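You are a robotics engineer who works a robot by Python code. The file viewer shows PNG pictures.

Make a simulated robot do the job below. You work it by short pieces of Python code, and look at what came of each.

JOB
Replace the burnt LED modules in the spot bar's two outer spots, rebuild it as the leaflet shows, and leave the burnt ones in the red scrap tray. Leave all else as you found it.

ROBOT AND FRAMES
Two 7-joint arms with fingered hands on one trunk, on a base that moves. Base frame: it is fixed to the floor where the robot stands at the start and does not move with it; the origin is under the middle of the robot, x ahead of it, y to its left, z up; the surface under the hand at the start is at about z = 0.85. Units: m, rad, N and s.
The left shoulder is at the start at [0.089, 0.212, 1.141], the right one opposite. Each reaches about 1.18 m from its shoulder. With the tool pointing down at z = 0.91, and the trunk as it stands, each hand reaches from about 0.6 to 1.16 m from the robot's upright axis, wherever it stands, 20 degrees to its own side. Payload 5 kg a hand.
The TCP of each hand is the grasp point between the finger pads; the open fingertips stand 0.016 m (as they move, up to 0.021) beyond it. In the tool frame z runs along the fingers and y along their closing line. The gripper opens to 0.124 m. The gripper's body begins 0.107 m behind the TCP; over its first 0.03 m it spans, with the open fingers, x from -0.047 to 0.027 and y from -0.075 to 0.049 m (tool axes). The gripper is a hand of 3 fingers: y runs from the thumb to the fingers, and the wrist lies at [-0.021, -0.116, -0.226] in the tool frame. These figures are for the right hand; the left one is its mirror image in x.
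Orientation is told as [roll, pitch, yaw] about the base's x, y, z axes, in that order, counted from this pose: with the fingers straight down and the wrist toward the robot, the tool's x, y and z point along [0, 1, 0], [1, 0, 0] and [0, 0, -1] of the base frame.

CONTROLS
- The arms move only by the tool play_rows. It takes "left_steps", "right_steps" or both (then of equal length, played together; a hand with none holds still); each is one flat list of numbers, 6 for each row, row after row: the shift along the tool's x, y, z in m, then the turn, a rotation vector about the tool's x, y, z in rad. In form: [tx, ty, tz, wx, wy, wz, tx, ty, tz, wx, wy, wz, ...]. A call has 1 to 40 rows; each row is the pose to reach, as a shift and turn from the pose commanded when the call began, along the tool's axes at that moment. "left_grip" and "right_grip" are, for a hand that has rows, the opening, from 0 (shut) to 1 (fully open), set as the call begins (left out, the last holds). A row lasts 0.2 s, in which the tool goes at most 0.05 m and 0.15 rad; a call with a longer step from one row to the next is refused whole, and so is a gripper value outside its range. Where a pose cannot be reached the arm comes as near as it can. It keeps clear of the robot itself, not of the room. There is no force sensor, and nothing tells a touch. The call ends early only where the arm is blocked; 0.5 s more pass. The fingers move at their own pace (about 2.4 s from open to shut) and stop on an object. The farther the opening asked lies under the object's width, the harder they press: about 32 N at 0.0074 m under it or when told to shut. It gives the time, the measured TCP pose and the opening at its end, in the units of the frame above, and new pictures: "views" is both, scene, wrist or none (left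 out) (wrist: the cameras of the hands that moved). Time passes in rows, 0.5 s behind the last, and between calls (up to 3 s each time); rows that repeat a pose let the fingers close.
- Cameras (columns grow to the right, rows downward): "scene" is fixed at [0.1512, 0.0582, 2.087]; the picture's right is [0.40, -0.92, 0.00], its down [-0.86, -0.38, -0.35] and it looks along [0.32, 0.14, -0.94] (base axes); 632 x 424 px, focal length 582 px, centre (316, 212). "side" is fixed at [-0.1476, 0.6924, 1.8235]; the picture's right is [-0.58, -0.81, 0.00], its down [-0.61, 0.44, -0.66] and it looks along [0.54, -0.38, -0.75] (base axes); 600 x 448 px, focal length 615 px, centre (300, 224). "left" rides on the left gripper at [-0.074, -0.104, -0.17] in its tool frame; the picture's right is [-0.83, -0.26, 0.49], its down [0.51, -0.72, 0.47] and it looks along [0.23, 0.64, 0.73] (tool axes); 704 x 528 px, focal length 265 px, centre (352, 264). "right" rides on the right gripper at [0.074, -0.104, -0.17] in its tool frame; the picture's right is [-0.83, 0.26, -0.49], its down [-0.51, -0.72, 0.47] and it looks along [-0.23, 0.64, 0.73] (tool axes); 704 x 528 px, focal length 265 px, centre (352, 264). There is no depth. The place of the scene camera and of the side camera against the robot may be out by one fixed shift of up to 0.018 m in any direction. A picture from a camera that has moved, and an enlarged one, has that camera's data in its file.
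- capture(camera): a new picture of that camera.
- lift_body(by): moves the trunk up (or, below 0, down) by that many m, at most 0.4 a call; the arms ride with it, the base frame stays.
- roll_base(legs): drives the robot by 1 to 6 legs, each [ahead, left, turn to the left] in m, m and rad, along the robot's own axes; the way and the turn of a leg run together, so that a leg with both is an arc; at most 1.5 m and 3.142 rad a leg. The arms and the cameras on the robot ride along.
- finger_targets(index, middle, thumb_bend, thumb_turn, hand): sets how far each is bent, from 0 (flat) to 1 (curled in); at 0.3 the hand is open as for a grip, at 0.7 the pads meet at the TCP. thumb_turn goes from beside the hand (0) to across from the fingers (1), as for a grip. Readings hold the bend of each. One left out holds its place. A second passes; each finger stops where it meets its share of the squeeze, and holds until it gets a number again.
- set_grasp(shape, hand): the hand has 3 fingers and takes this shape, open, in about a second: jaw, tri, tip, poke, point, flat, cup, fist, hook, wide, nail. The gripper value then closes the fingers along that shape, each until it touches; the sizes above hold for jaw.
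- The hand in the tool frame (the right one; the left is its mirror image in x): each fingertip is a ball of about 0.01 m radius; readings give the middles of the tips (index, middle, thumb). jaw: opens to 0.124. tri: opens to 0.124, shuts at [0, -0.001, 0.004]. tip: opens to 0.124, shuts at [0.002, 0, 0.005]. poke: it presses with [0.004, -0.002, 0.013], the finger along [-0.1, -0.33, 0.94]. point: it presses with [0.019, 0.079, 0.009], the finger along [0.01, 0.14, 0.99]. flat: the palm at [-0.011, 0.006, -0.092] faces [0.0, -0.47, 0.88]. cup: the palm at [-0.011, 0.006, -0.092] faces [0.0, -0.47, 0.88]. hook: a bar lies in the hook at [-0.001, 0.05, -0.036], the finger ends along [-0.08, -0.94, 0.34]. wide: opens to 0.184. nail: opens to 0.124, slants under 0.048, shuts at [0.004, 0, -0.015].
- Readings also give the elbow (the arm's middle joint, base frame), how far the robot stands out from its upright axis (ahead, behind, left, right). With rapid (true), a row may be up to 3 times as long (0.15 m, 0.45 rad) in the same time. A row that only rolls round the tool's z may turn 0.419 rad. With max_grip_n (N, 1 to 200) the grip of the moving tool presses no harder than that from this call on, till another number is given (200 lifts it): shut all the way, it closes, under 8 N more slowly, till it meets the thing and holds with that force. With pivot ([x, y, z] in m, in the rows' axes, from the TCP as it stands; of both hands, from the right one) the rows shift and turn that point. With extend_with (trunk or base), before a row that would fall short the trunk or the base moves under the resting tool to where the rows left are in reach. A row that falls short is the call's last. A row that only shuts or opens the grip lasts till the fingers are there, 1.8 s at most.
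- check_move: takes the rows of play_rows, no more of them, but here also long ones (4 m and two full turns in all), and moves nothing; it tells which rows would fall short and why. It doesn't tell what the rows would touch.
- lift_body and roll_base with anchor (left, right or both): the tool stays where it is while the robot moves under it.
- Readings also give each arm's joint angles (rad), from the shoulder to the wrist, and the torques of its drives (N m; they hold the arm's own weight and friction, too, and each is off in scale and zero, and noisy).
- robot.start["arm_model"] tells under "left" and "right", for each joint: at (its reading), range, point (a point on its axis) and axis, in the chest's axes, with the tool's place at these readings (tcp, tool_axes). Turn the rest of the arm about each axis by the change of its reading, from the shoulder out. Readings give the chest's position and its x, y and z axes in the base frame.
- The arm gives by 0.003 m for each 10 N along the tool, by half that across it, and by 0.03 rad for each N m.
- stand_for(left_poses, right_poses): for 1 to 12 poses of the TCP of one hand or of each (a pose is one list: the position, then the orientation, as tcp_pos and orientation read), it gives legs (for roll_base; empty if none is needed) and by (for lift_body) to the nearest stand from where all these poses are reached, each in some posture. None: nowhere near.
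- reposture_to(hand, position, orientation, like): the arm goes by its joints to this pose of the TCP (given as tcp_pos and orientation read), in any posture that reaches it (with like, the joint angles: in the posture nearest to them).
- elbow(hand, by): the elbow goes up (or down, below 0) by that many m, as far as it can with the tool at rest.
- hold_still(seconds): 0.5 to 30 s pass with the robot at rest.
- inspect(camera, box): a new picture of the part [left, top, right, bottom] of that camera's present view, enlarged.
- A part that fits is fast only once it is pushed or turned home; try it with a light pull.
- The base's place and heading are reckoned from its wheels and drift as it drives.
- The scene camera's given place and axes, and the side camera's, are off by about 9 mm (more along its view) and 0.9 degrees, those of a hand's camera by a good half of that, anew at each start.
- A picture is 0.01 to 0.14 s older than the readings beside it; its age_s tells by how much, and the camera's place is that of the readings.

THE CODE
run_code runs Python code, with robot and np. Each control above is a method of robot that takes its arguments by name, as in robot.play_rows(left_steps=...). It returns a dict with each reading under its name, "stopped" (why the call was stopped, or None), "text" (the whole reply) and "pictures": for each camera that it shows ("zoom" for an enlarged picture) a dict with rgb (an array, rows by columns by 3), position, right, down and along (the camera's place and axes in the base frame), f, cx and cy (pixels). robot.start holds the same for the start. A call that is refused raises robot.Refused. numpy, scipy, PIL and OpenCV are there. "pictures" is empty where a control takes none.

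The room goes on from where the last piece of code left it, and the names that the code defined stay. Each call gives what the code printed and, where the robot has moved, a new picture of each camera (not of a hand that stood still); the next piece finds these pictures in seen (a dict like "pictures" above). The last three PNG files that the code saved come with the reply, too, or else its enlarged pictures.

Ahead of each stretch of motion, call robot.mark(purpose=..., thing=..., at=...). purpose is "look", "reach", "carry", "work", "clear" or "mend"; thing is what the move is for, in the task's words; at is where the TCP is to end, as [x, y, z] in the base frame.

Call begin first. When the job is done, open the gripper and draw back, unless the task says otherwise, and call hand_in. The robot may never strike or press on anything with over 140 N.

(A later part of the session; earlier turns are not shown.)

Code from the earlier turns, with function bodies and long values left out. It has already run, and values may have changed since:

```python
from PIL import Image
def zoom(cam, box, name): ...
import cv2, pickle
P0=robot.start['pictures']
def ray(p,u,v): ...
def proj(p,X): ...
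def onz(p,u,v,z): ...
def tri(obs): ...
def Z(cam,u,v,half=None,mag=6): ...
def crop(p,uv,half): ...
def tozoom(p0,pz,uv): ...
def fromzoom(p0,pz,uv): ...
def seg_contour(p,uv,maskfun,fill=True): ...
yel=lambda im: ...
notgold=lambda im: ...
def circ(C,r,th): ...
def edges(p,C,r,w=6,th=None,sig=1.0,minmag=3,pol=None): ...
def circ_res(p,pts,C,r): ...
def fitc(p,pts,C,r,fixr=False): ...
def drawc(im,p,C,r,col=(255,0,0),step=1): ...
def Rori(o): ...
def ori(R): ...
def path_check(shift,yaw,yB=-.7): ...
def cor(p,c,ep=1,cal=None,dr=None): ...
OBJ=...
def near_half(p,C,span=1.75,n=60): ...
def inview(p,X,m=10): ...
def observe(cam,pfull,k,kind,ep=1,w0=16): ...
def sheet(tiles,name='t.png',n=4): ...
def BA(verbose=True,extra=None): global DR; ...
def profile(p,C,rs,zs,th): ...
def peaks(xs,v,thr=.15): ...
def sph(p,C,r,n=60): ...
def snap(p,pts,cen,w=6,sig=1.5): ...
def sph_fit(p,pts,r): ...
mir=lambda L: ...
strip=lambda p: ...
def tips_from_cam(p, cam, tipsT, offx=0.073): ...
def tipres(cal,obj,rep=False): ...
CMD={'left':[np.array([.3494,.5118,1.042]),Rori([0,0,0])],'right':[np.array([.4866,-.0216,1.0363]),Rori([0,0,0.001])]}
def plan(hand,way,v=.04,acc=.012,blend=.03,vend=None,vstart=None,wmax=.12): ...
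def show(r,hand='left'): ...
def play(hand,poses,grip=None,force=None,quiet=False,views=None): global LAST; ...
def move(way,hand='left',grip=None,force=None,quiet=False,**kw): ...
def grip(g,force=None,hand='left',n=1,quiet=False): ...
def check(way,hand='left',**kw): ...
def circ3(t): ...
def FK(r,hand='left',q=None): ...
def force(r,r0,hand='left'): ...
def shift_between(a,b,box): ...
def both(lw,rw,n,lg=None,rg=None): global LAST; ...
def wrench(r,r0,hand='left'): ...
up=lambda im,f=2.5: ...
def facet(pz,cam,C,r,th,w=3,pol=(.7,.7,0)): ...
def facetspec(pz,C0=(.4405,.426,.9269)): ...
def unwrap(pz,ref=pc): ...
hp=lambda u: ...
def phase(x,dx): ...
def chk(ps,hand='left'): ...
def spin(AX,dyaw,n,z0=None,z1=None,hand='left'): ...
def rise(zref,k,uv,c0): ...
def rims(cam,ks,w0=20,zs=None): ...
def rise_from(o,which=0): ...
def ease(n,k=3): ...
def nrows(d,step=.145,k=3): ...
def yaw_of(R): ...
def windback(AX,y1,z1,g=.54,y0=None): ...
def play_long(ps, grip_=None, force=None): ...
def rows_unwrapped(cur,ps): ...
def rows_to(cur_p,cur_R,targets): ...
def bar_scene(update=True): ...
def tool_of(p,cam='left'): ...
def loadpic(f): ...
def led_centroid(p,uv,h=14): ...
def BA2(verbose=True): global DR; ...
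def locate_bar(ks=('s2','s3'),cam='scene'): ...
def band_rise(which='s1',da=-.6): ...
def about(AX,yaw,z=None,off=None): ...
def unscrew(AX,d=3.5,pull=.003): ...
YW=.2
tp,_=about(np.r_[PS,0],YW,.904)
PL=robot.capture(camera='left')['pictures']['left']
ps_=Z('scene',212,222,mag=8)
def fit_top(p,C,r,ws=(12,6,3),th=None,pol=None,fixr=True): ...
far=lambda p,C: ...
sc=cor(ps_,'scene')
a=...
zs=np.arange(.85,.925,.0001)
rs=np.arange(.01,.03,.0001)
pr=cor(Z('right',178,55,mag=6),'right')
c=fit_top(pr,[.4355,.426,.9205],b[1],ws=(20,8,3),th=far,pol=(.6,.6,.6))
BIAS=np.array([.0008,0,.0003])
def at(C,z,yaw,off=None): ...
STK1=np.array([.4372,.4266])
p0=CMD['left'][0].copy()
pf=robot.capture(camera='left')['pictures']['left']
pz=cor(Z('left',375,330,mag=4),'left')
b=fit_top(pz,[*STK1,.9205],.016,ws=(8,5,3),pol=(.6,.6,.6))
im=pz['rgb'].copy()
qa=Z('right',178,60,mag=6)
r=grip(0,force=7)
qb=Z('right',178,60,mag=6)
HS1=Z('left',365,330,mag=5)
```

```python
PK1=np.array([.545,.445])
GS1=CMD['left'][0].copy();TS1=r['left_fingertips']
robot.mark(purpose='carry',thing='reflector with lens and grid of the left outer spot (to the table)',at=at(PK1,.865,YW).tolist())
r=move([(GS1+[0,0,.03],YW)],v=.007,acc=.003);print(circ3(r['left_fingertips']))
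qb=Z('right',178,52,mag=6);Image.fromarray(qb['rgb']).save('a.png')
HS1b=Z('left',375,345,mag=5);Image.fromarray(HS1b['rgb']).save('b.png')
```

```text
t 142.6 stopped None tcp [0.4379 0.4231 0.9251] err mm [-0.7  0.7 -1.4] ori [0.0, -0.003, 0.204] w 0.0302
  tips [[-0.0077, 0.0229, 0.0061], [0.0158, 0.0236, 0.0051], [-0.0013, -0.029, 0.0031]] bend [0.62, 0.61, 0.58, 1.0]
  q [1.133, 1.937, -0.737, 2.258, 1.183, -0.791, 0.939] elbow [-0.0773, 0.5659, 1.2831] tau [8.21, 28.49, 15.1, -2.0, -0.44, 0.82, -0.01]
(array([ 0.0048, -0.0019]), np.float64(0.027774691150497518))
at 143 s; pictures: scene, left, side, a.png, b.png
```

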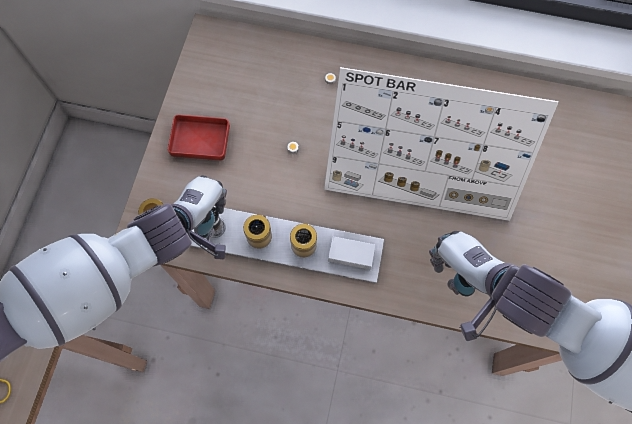

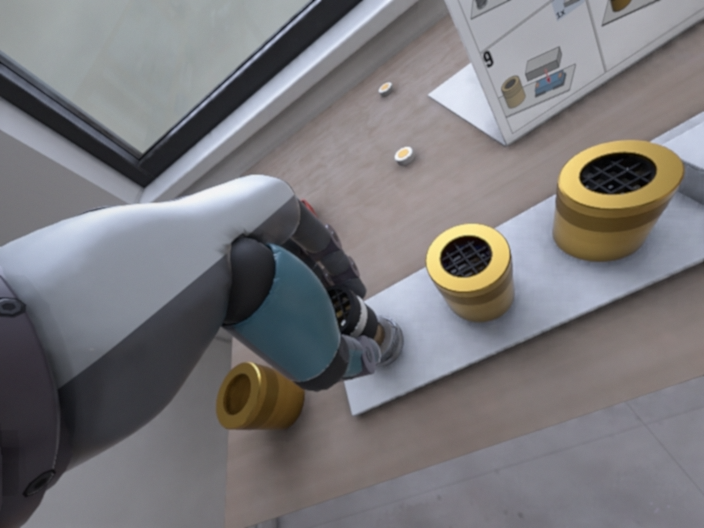

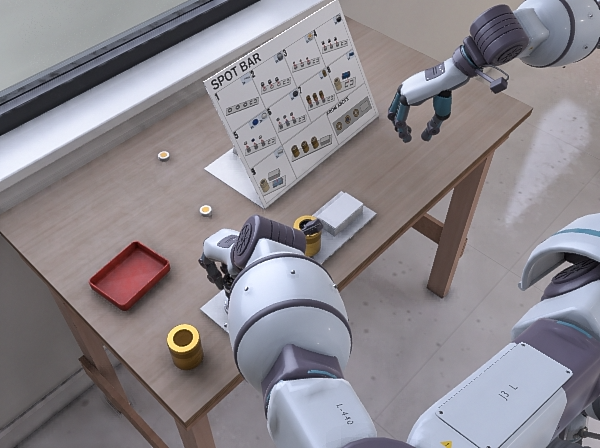

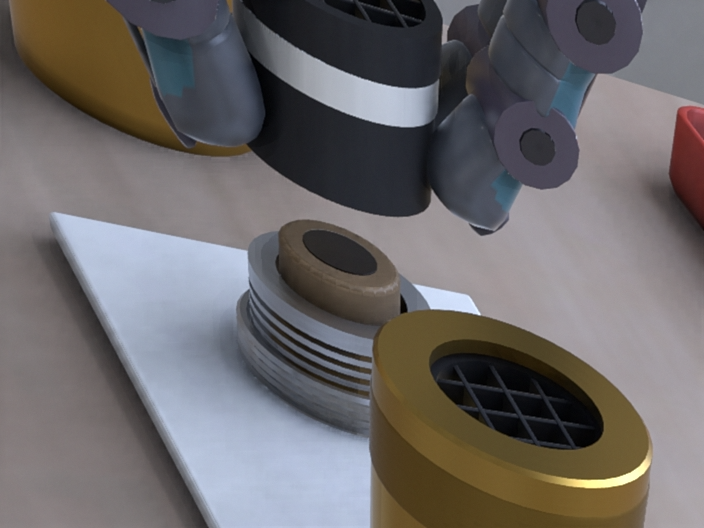

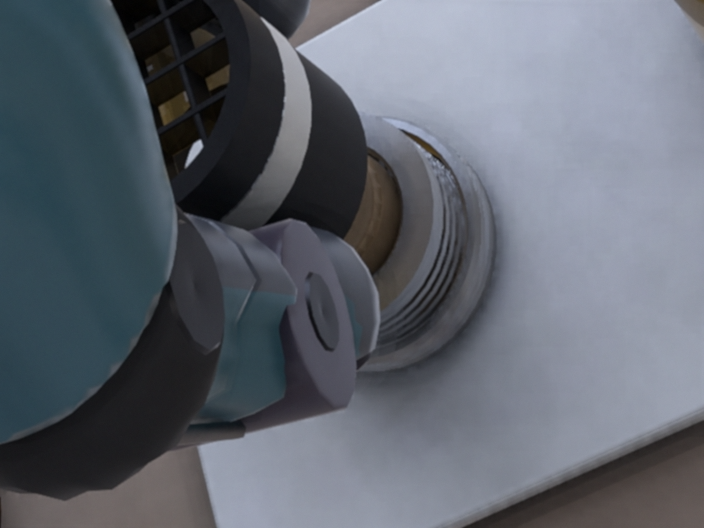

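```python
p0=CMD['left'][0].copy()
r=move([(at(PK1,.93,YW),YW,.035),(at(PK1,.8672,YW),YW)],v=.022,acc=.005,vend=(.004,.006));print(circ3(r['left_fingertips']))
pf=robot.capture(camera='right')['pictures']['right']
qb=Z('right',*proj(cor(pf,'right'),[*PK1,.875]),mag=6);Image.fromarray(qb['rgb']).save('a.png')
q=Z('left',365,330,mag=5);Image.fromarray(q['rgb']).save('b.png')
```

```text
t 145.5 stopped None tcp [0.5454 0.4421 0.8666] err mm [-1.   1.3 -0.9] ori [0.0, -0.003, 0.204] w 0.0302
  tips [[-0.0077, 0.0229, 0.0061], [0.0158, 0.0236, 0.0051], [-0.0013, -0.029, 0.0031]] bend [0.62, 0.61, 0.58, 1.0]
  q [1.011, 1.573, -0.538, 2.004, 1.075, -0.976, 0.799] elbow [0.0136, 0.5891, 1.1393] tau [16.39, 31.91, 17.44, 1.63, -0.61, 1.04, 0.07]
(array([ 0.0048, -0.0019]), np.float64(0.027774691150497518))
at 146 s; pictures: scene, left, side, a.png, b.png
```

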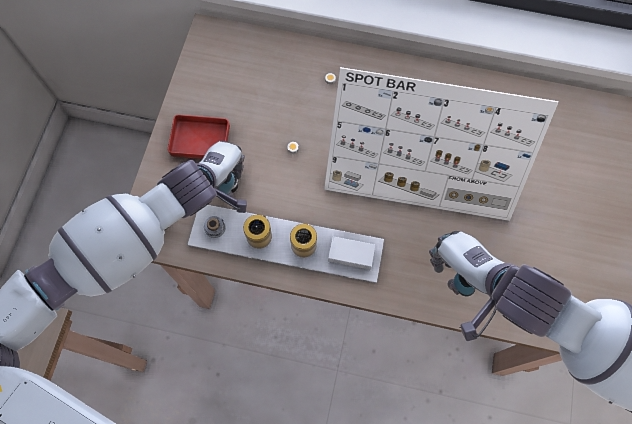

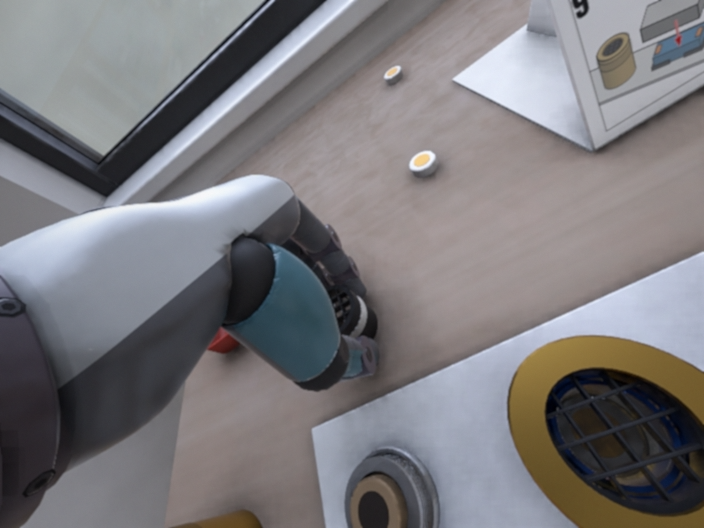

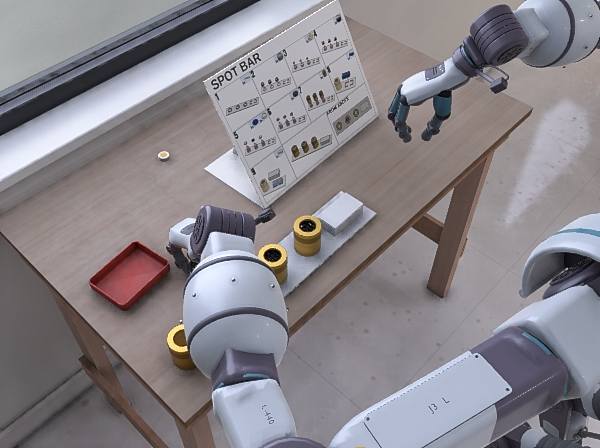

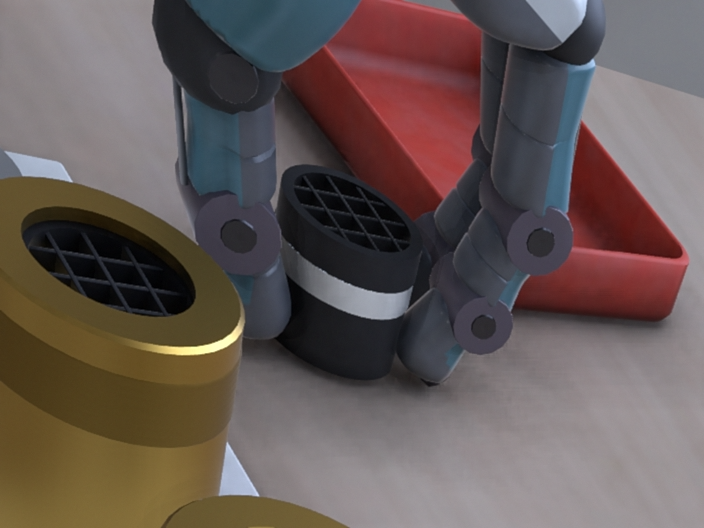

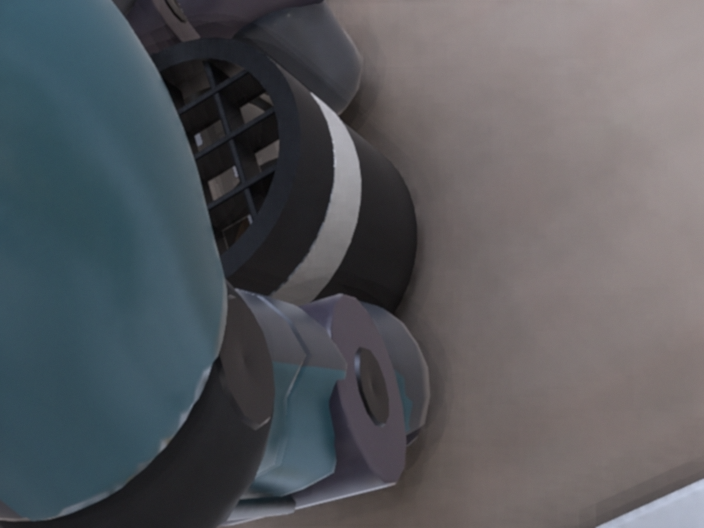

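```python
PL=robot.capture(camera='left')['pictures']['left'];PR=robot.capture(camera='right')['pictures']['right']
C=np.array([.4355,.4265,.89])
zl=Z('left',390,485,mag=6);zs_=Z('scene',*proj(cor(P0['scene'],'scene'),C),mag=6);zr=Z('right',*proj(cor(PR,'right'),C),mag=6)
Image.fromarray(zl['rgb']).save('a.png')
def cropup(pz,cam,C,h,f):
    im,o=crop(pz,proj(cor(pz,cam),C),h);return cv2.resize(im,None,fx=f,fy=f,interpolation=cv2.INTER_CUBIC)
Image.fromarray(np.hstack([cropup(zs_,'scene',C-[0,0,.01],100,3),cropup(zr,'right',C-[0,0,.01],150,2)])).save('b.png')
res={}
for cam,pz in(('left',zl),('scene',zs_),('right',zr)):
    a=fit_top(cor(pz,cam),C,.008,ws=(20,8,3) if cam=='left' else (10,5,3),pol=(.8,.6,0));print(cam,a[:3]);res[cam]=(cor(pz,cam),*proj(cor(pz,cam),a[0]))
print(tri([res['left'],res['scene']]),tri([res['right'],res['scene']]),tri(list(res.values())))
o=observe('right',PR,'s2','in',w0=25);print(o['C']-OBJ['s2'])
o=observe('left',PL,'ledA','y');print(o['C']-OBJ['ledA'])
```

```text
left (array([0.4363, 0.4264, 0.89  ]), 0.008, np.float64(0.5077740983938792))
scene (array([0.436 , 0.4271, 0.89  ]), 0.008, np.float64(0.014131619389907476))
right (array([0.4351, 0.4242, 0.89  ]), 0.008, np.float64(0.004257014140815376))
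(array([0.4361, 0.4272, 0.8888]), [array([-2.7, -1.3]), array([0.4, 0.5])]) (array([0.4359, 0.4275, 0.8883]), [array([2. , 0.2]), array([-0.5,  1.2])]) (array([0.4359, 0.4274, 0.8883]), [array([-1.9,  0.8]), array([-0.2,  1.3]), array([2.1, 0.4])])
right s2 [0.457  0.3278 0.9238] 90 0.37
[-0.001 -0.002  0.   ]
left ledA [0.6841 0.3523 0.862 ] 90 0.24
[-0.0024 -0.0002  0.    ]
at 146 s; pictures: a.png, b.png
```

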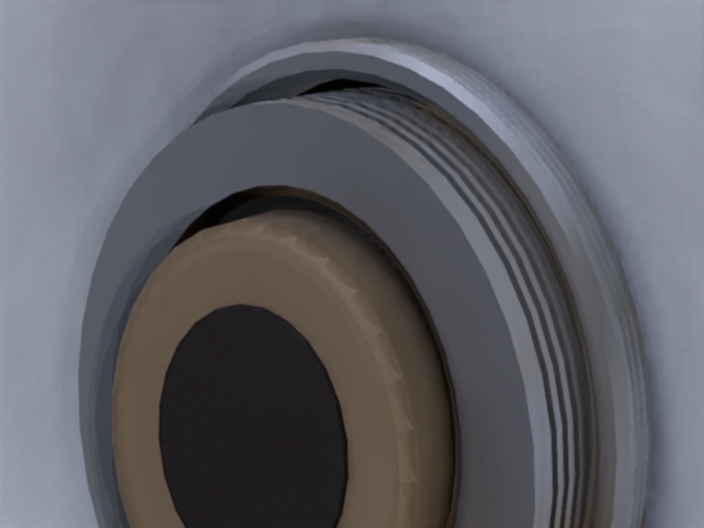

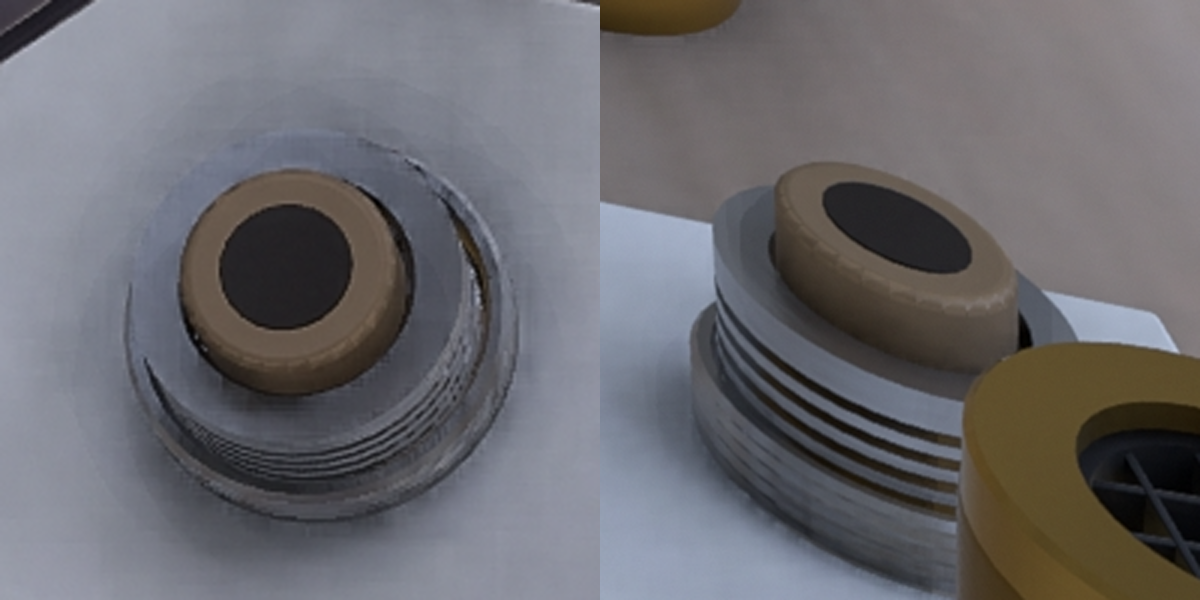

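```python
pl_=cor(zl,'left')
th_=lambda p,C:np.linspace(-1.9,.9,50)
for nm,r0,z in(('sink',.02,.883),('recess',.0143,.883)):
    a=fit_top(pl_,[.436,.426,z],r0,ws=(14,6,3),th=th_,fixr=False);print(nm,a[:3])
LED1=np.array([.436,.427])
p0=CMD['left'][0].copy();PK1_CMD=p0.copy()
robot.mark(purpose='clear',thing='reflector with lens and grid',at=[float(p0[0]),float(p0[1]),.92])
r=play('left',[(p0-[0,0,.001],CMD['left'][1])]*3,grip=.45)
robot.mark(purpose='reach',thing='burnt LED module of the left outer spot',at=[float(LED1[0]),float(LED1[1]),.885])
NOFF=np.array([-.004,0,0])
r=move([(np.r_[p0[:2],.935],YW,.025),(at(LED1,.93,YW,NOFF),YW)],v=.035,vstart=(.008,.02),quiet=True)
r=robot.set_grasp(shape='nail',hand='left');show(r)
r=grip(.30,force=5)
PR=robot.capture(camera='right')['pictures']['right']
qb=Z('right',178,45,mag=5);Image.fromarray(qb['rgb']).save('a.png')
q=Z('left',365,335,mag=4);Image.fromarray(q['rgb']).save('b.png')
```

```text
sink (array([0.4362, 0.4262, 0.883 ]), np.float64(0.02036873658739647), np.float64(1.3541765384989137))
recess (array([0.4371, 0.4262, 0.883 ]), np.float64(0.013977307444074308), np.float64(0.23973091737199256))
t 147.3 stopped None tcp [0.5448 0.441  0.8658] err mm [-1.6  0.2 -0.7] ori [0.0, -0.003, 0.204] w 0.0568
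  tips [[-0.0091, 0.0369, 0.0043], [0.0148, 0.0377, 0.0056], [0.0007, -0.0385, 0.0033]] bend [0.52, 0.52, 0.51, 1.0]
  q [1.009, 1.571, -0.538, 2.004, 1.073, -0.974, 0.799] elbow [0.0136, 0.5891, 1.1393] tau [16.46, 31.76, 17.35, 1.64, -0.5, 0.93, 0.03]
t 150.6 stopped None tcp [0.4346 0.4305 0.9298] err mm [-1.4 -0.4 -0.5] ori [0.0, -0.003, 0.204] w 0.1232
  tips [[0.0003, 0.0699, 0.0033], [0.0132, -0.0051, -0.051], [0.0, -0.0713, 0.0019]] bend [0.3, 0.9, 0.3, 0.98]
  q [1.117, 1.969, -0.73, 2.25, 1.215, -0.757, 0.916] elbow [-0.0823, 0.5644, 1.2936] tau [8.18, 27.92, 14.64, -2.37, -0.45, 0.85, -0.02]
t 152.9 stopped None tcp [0.4346 0.4305 0.9297] err mm [-1.4 -0.4 -0.6] ori [0.0, -0.003, 0.204] w 0.0378
  tips [[-0.0043, 0.0286, -0.0149], [0.0132, -0.0042, -0.0569], [-0.0035, -0.0292, -0.0158]] bend [0.7, 0.93, 0.5, 1.0]
  q [1.117, 1.969, -0.73, 2.25, 1.215, -0.757, 0.916] elbow [-0.0823, 0.5644, 1.2936] tau [8.0, 28.11, 14.69, -2.48, -0.47, 0.82, 0.01]
at 153 s; pictures: scene, left, side, a.png, b.png
```

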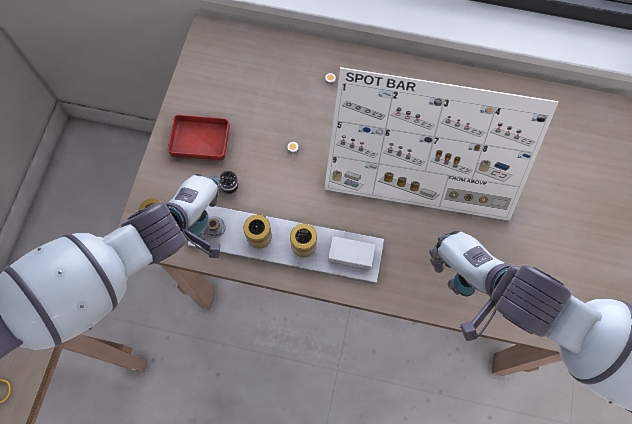

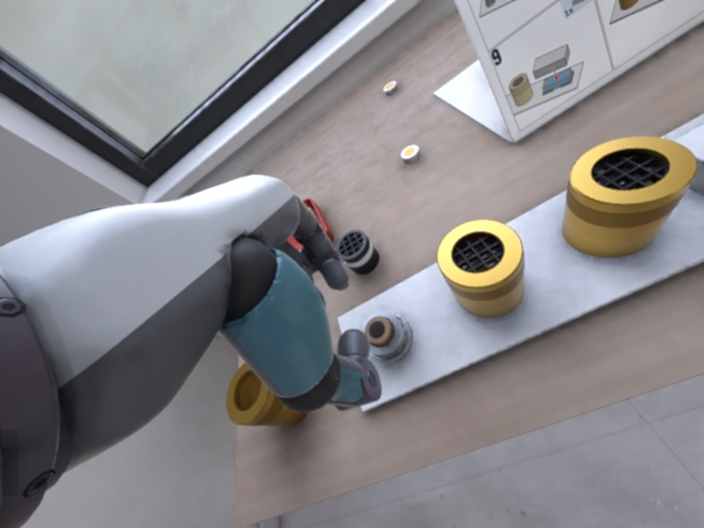

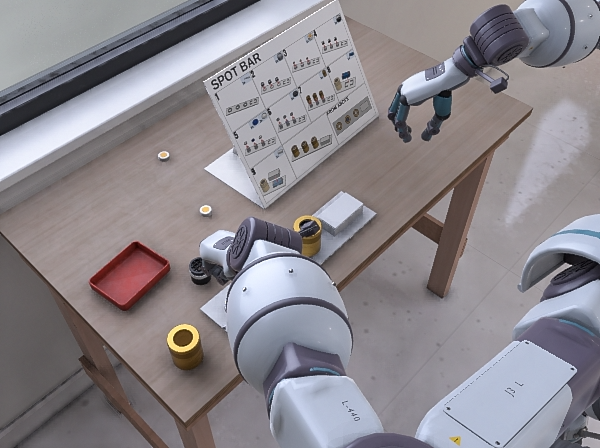

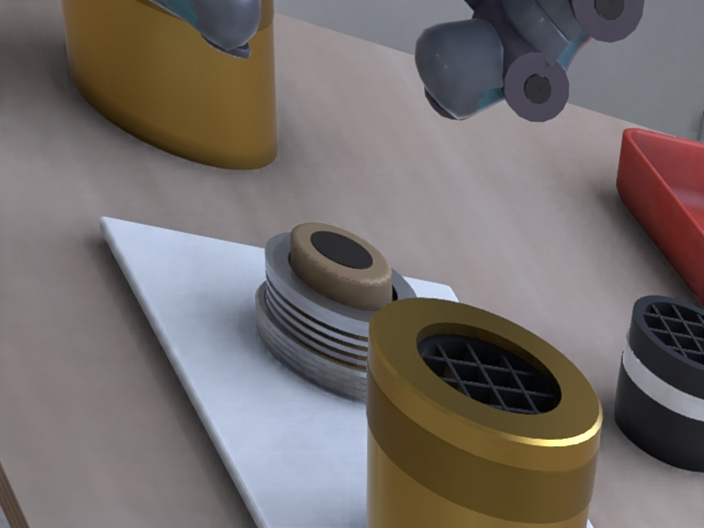

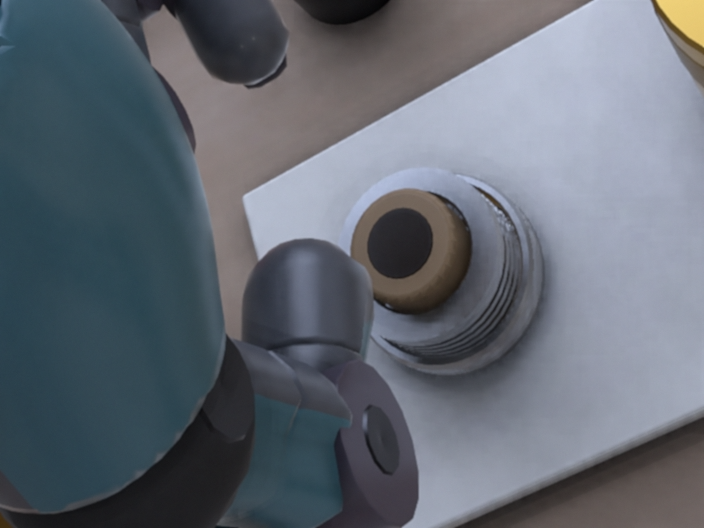

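```python
tp_=CMD['left'][0]-BIAS;tR_=CMD['left'][1];T=tp_+np.array(LAST['left_fingertips'])@tR_.T
q=Z('right',190,22,mag=8);pc=cor(q,'right');im=q['rgb'].copy()
for t in T[[0,2]]:
    for u in sph(pc,t+[-.001,-.002,0],.0095): 
        if 0<=u[1]<528: cv2.circle(im,(int(u[0]),int(u[1])),1,(255,0,0),-1)
    for dz in(.01,.012): 
        u=proj(pc,t+[-.001,-.002,-dz]);cv2.drawMarker(im,(int(u[0]),int(u[1])),(0,255,0),cv2.MARKER_CROSS,8,1)
Image.fromarray(cv2.resize(im[:300],None,fx=2,fy=2,interpolation=cv2.INTER_CUBIC)).save('a.png')
q=Z('left',335,275,mag=8);pc=cor(q,'left');im=q['rgb'].copy();tt,RR=tool_of(q);T2=tt+np.array(LAST['left_fingertips'])@RR.T
for u in sph(pc,T2[0],.0095): cv2.circle(im,(int(u[0]),int(u[1])),1,(255,0,0),-1)
Image.fromarray(im).save('b.png')
q=Z('left',355,360,mag=5);pc=cor(q,'left');im=q['rgb'].copy()
for u in sph(pc,T2[2],.0105): cv2.circle(im,(int(u[0]),int(u[1])),1,(255,0,0),-1)
Image.fromarray(im).save('c.png')
```

```text
at 153 s; pictures: a.png, b.png, c.png
```

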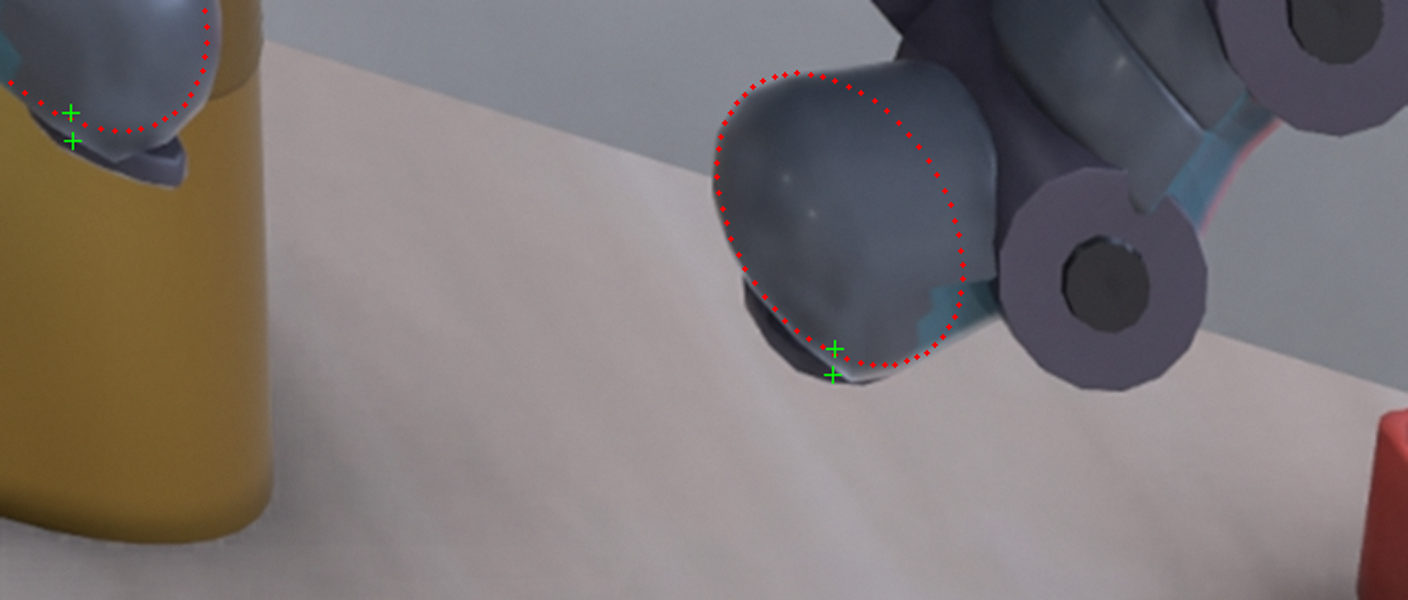

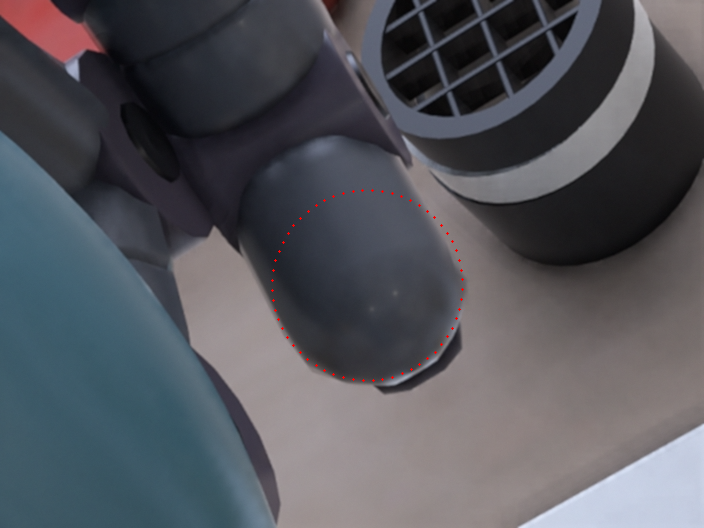

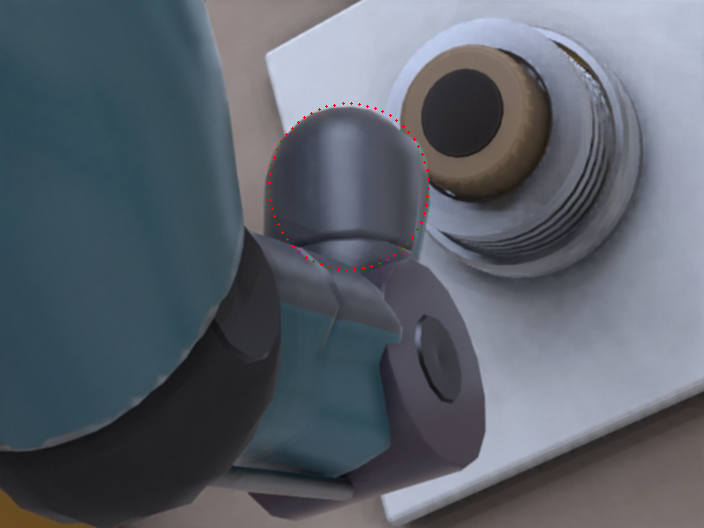

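```python
qr=cor(Z('right',190,22,mag=8),'right');ql=cor(Z('left',335,275,mag=8),'left')
Tr=T+[-.001,-.002,0]
def in_plane(pc,uv,T0,xoff):
    o,d=ray(pc,*uv);n=tR_[:,0];t=((T0+n*xoff)-o)@n/(d@n);return np.round(tR_.T@(o+t*d-T0)*1e3,1)
for xo in(-.005,-.007): print('thumb near corner',in_plane(qr,(91,93),Tr[2],xo),in_plane(qr,(93,76),Tr[2],xo))
for xo in(.005,.007): print('index far corner',in_plane(qr,(374,156),Tr[0],xo),in_plane(qr,(372,140),Tr[0],xo))
for xo in(-.005,-.007): print('index near corner',in_plane(qr,(405,186),Tr[0],xo),in_plane(qr,(425,191),Tr[0],xo))
for xo in(.005,.007): print('left cam: corners',in_plane(ql,(385,392),T2[0],xo),in_plane(ql,(461,348),T2[0],-xo))
for dz in(.008,.010,.012):
    print(dz,[np.round(tR_.T@(onz(ql,*uv,T2[0][2]-dz)-T2[0])*1e3,1) for uv in((385,392),(461,348))])
```

```text
thumb near corner [-5.   6.2 10.6] [-5.   6.6  8. ]
thumb near corner [-7.   5.6  9.6] [-7.   6.   7.1]
index far corner [ 5.  -5.4 11.4] [ 5.  -5.8  9. ]
index far corner [ 7.  -4.6 12.3] [ 7.  -5.1  9.9]
index near corner [-5.  -3.9  9.9] [-5.  -0.6  9.8]
index near corner [-7.  -4.7  9. ] [-7.  -1.4  8.9]
left cam: corners [ 5.  -6.3  8.4] [-5.  -7.6  6.6]
left cam: corners [ 7.  -2.9 12.9] [ -7.  -11.6   1.4]
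0.008 [array([ 4.8, -6.6,  8. ]), array([-4.5, -6.6,  8. ])]
0.01 [array([ 5.7, -5.1, 10. ]), array([-3.7, -5.1, 10. ])]
0.012 [array([ 6.6, -3.6, 12. ]), array([-2.9, -3.5, 12. ])]
at 153 s; pictures: 371_zoom.png, 372_zoom.png
```

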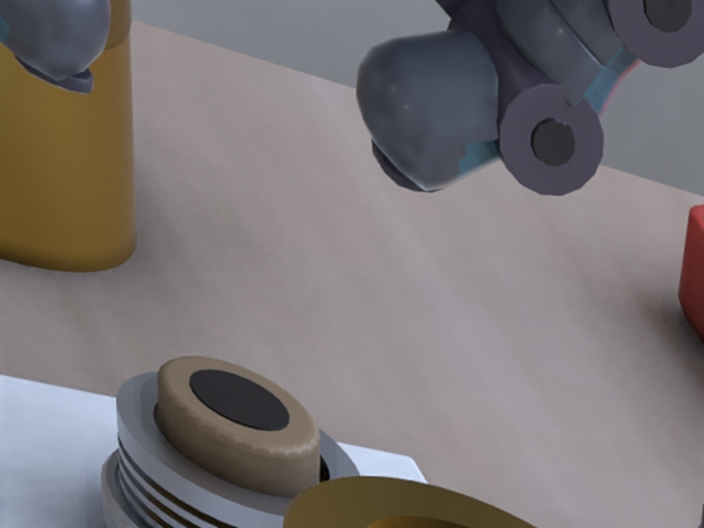

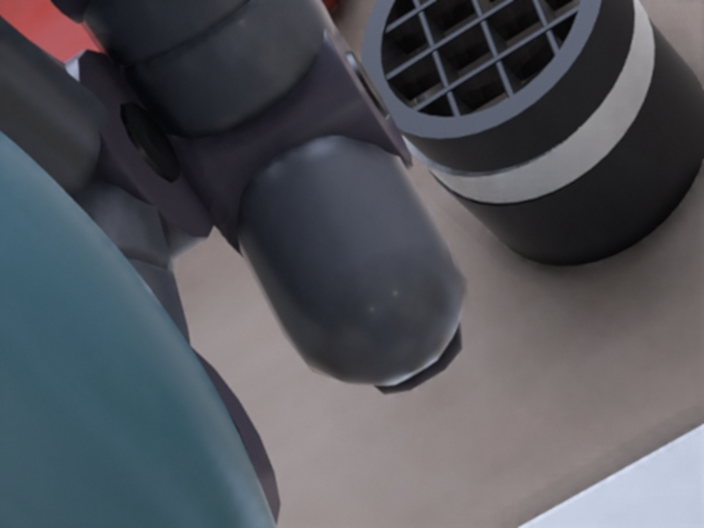

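```python
def rel_disc(C,r=.008,pol=(.8,.6,0),mag=5,ws=(20,8,3),th=None,name='a.png'):
    """circle seen by the left camera, given in the commanded frame (cancels the reading noise in xy)"""
    pf=robot.capture(camera='left')['pictures']['left'];t,R=tool_of(pf)
    d=(CMD['left'][0]-BIAS)-t
    pz=cor(Z('left',*proj(cor(pf,'left'),np.array(C)-d),mag=mag),'left');pz['position']=pz['position']+d
    a=fit_top(pz,C,r,ws=ws,pol=pol,th=th);im=pz['rgb'].copy();drawc(im,pz,a[0],r)
    if name: Image.fromarray(im).save(name)
    print('seen at',a[0],'fit',round(a[2],2),'reading-cmd mm',-d*1e3);return a[0]
C=rel_disc([*LED1,.8895])
pf=robot.capture(camera='scene')['pictures']['scene']
z_=cor(Z('scene',*proj(cor(pf,'scene'),[*PK1,.889]),mag=6),'scene');a=fit_top(z_,[*PK1,.889],.02,th=far,pol=(.6,.6,.6));print('parked stack',a[:3]);im=z_['rgb'].copy();drawc(im,z_,a[0],.02);Image.fromarray(im).save('b.png')
```

```text
seen at [0.4357 0.4272 0.8895] fit 0.24 reading-cmd mm [0.4629 1.0268 0.5081]
parked stack (array([0.5435, 0.4448, 0.889 ]), 0.02, np.float64(0.21070543869472377))
at 153 s; pictures: a.png, b.png
```

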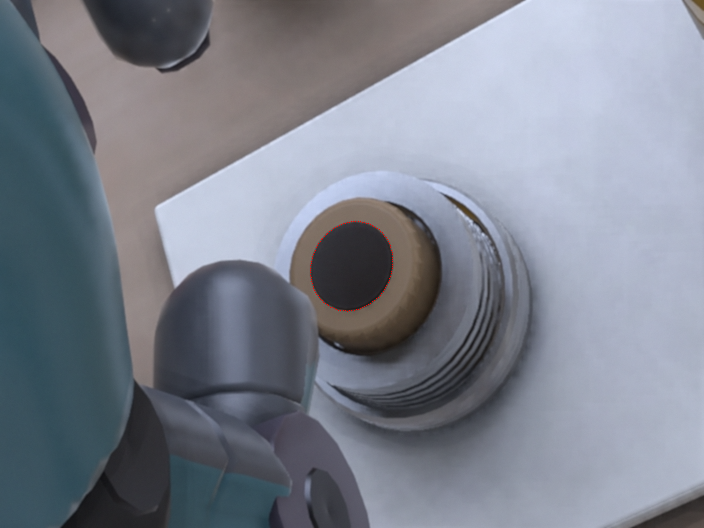

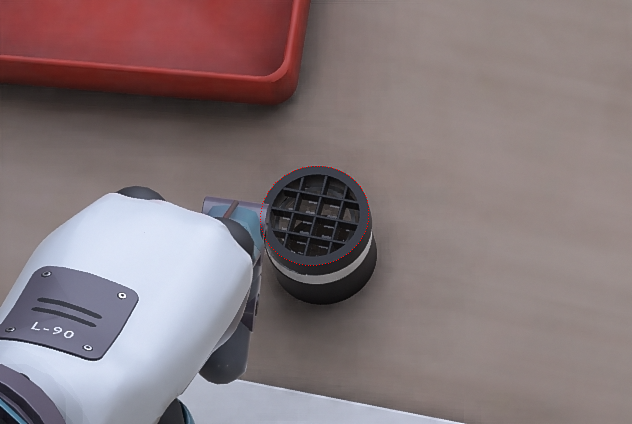

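```python
LED1=np.array([.4358,.4271]);NOFF=np.array([-.0039,-.0003,0])
r=move([(at(LED1,.8782,YW,NOFF),YW)],v=.018,vend=(.004,.008),grip=.245)
qb=Z('right',178,58,mag=7);Image.fromarray(qb['rgb']).save('a.png')
q=Z('left',352,325,mag=5);Image.fromarray(q['rgb']).save('b.png')
```

```text
t 154.5 stopped None tcp [0.4356 0.4302 0.8771] err mm [-0.5 -0.8 -1.4] ori [0.0, -0.003, 0.204] w 0.0296
  tips [[-0.0041, 0.0247, -0.0143], [0.0132, -0.0042, -0.0569], [-0.0036, -0.0262, -0.0162]] bend [0.71, 0.93, 0.5, 1.0]
  q [1.093, 1.918, -0.808, 2.244, 1.063, -0.719, 1.005] elbow [-0.0657, 0.5698, 1.2728] tau [8.73, 29.05, 14.37, -0.88, -0.54, 0.81, 0.05]
at 155 s; pictures: scene, left, side, a.png, b.png
```

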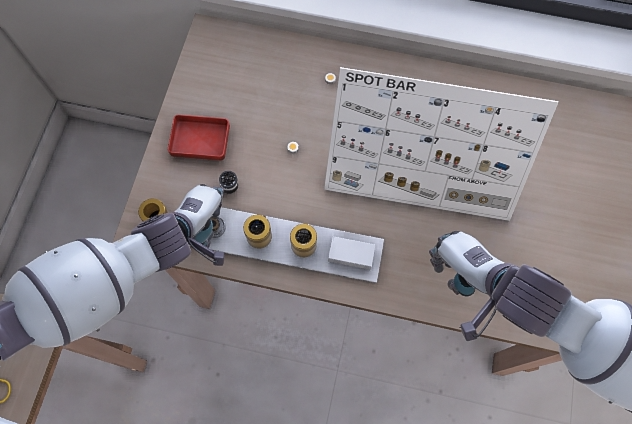

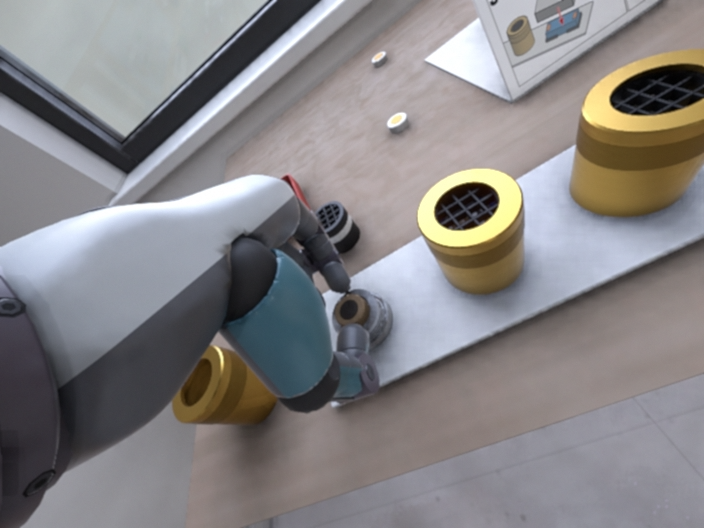

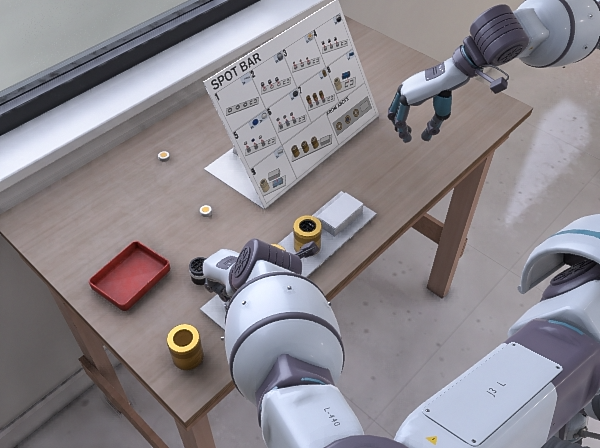

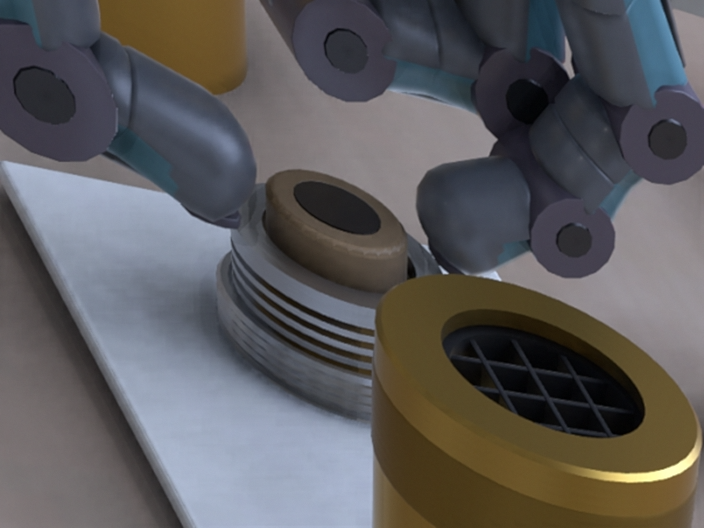

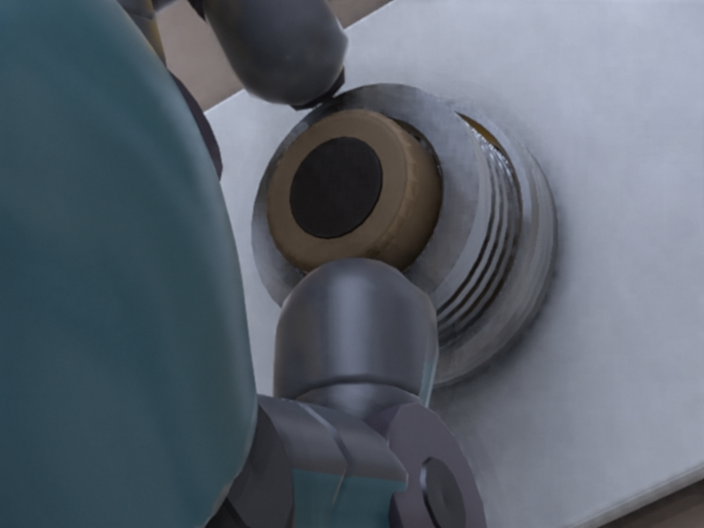

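```python
p0=CMD['left'][0].copy();Rl=CMD['left'][1]
r=play('left',[(p0-[0,0,d],Rl) for d in(0,.0004,.0008,.001,.001,.001)],grip=0,force=5)
qb=Z('right',178,58,mag=7);Image.fromarray(qb['rgb']).save('a.png')
q=Z('left',352,325,mag=5);Image.fromarray(q['rgb']).save('b.png')
```

```text
t 156.3 stopped None tcp [0.4361 0.4302 0.8774] err mm [-0.  -0.8 -0.1] ori [0.0, -0.005, 0.206] w 0.0193
  tips [[-0.0049, 0.0177, -0.0156], [0.0115, -0.0049, -0.0677], [-0.0028, -0.021, -0.0164]] bend [0.73, 0.99, 0.5, 1.0]
  q [1.094, 1.918, -0.808, 2.246, 1.061, -0.719, 1.007] elbow [-0.0657, 0.5698, 1.2728] tau [7.08, 28.09, 12.32, 0.92, 0.12, 0.32, -0.02]
at 156 s; pictures: scene, left, side, a.png, b.png
```

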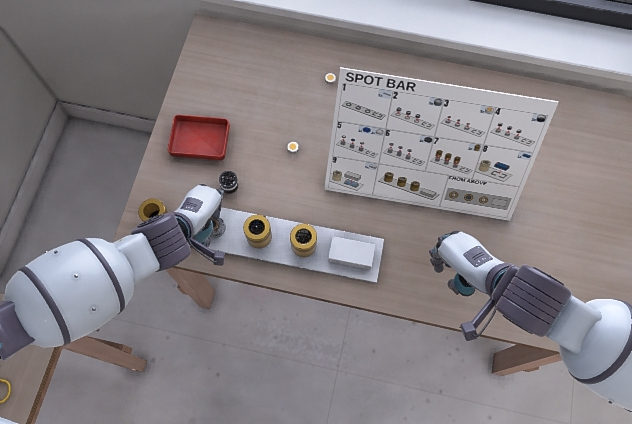

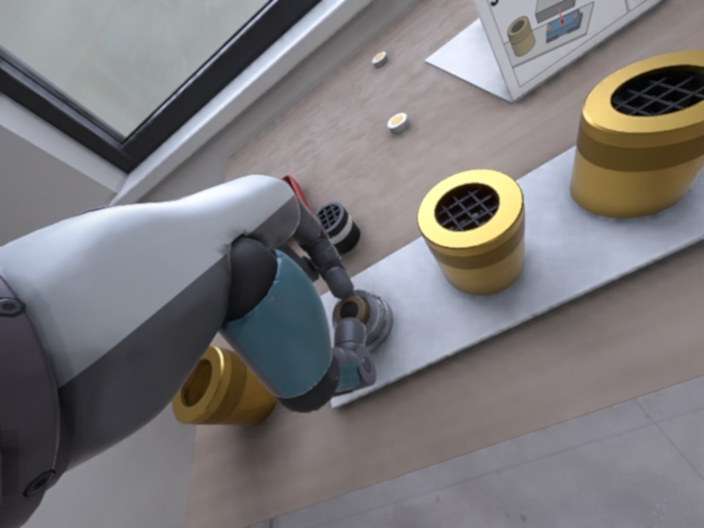

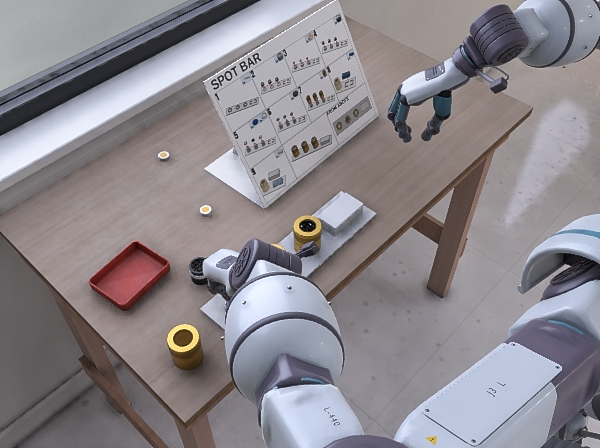

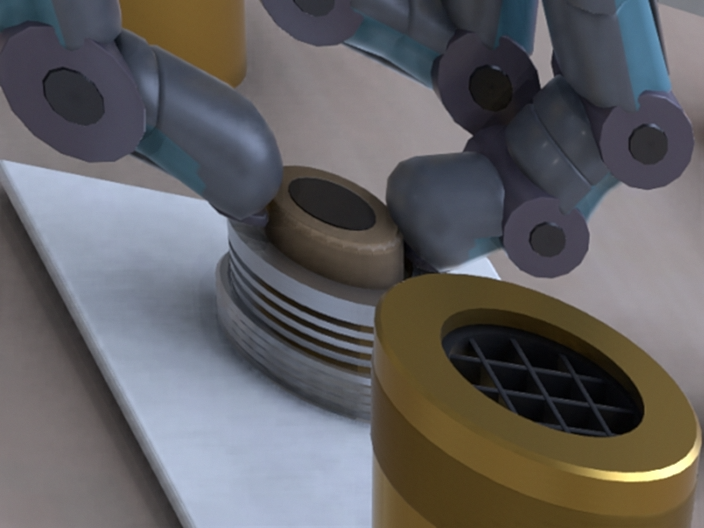

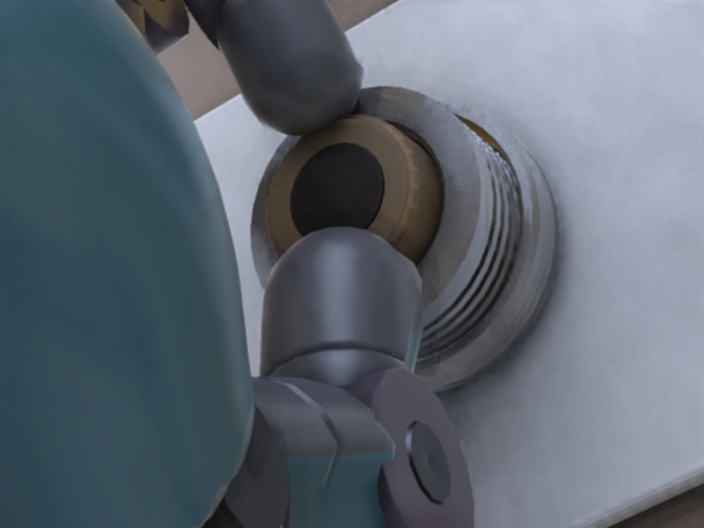

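```python
pf=robot.capture(camera='scene')['pictures']['scene'];sc=cor(pf,'scene')
print('tray rim corners',[onz(sc,*uv,.872) for uv in((174,115),(229,119),(225,160),(168,153))])
TRAY=np.mean([onz(sc,*uv,.872) for uv in((174,115),(229,119),(225,160),(168,153))],0);print(TRAY)
GL1=CMD['left'][0].copy()
robot.mark(purpose='carry',thing='burnt LED module of the left outer spot (to the red scrap tray)',at=[float(TRAY[0]),float(TRAY[1]),.856])
r=move([(GL1+[0,0,.022],YW)],v=.008,acc=.004)
qb=Z('right',178,52,mag=7);Image.fromarray(qb['rgb']).save('a.png')
q=Z('left',352,325,mag=5);Image.fromarray(q['rgb']).save('b.png')
q=Z('side',130,276,mag=5);Image.fromarray(q['rgb']).save('c.png')
```

```text
tray rim corners [array([0.6443, 0.639 , 0.872 ]), array([0.687 , 0.5166, 0.872 ]), array([0.5885, 0.4774, 0.872 ]), array([0.5517, 0.6043, 0.872 ])]
[0.6179 0.5593 0.872 ]
t 157.6 stopped None tcp [0.435  0.4309 0.8989] err mm [-1.1 -0.1 -0.6] ori [0.0, 0.0, 0.204] w 0.0173
  tips [[-0.0049, 0.0165, -0.0136], [0.0131, -0.0044, -0.0695], [-0.0028, -0.0218, -0.0174]] bend [0.73, 1.0, 0.5, 1.0]
  q [1.121, 1.929, -0.792, 2.25, 1.117, -0.744, 0.967] elbow [-0.074, 0.5676, 1.2777] tau [8.82, 28.62, 14.5, -1.21, -0.45, 0.79, 0.03]
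at 158 s; pictures: scene, left, side, a.png, b.png, c.png
```

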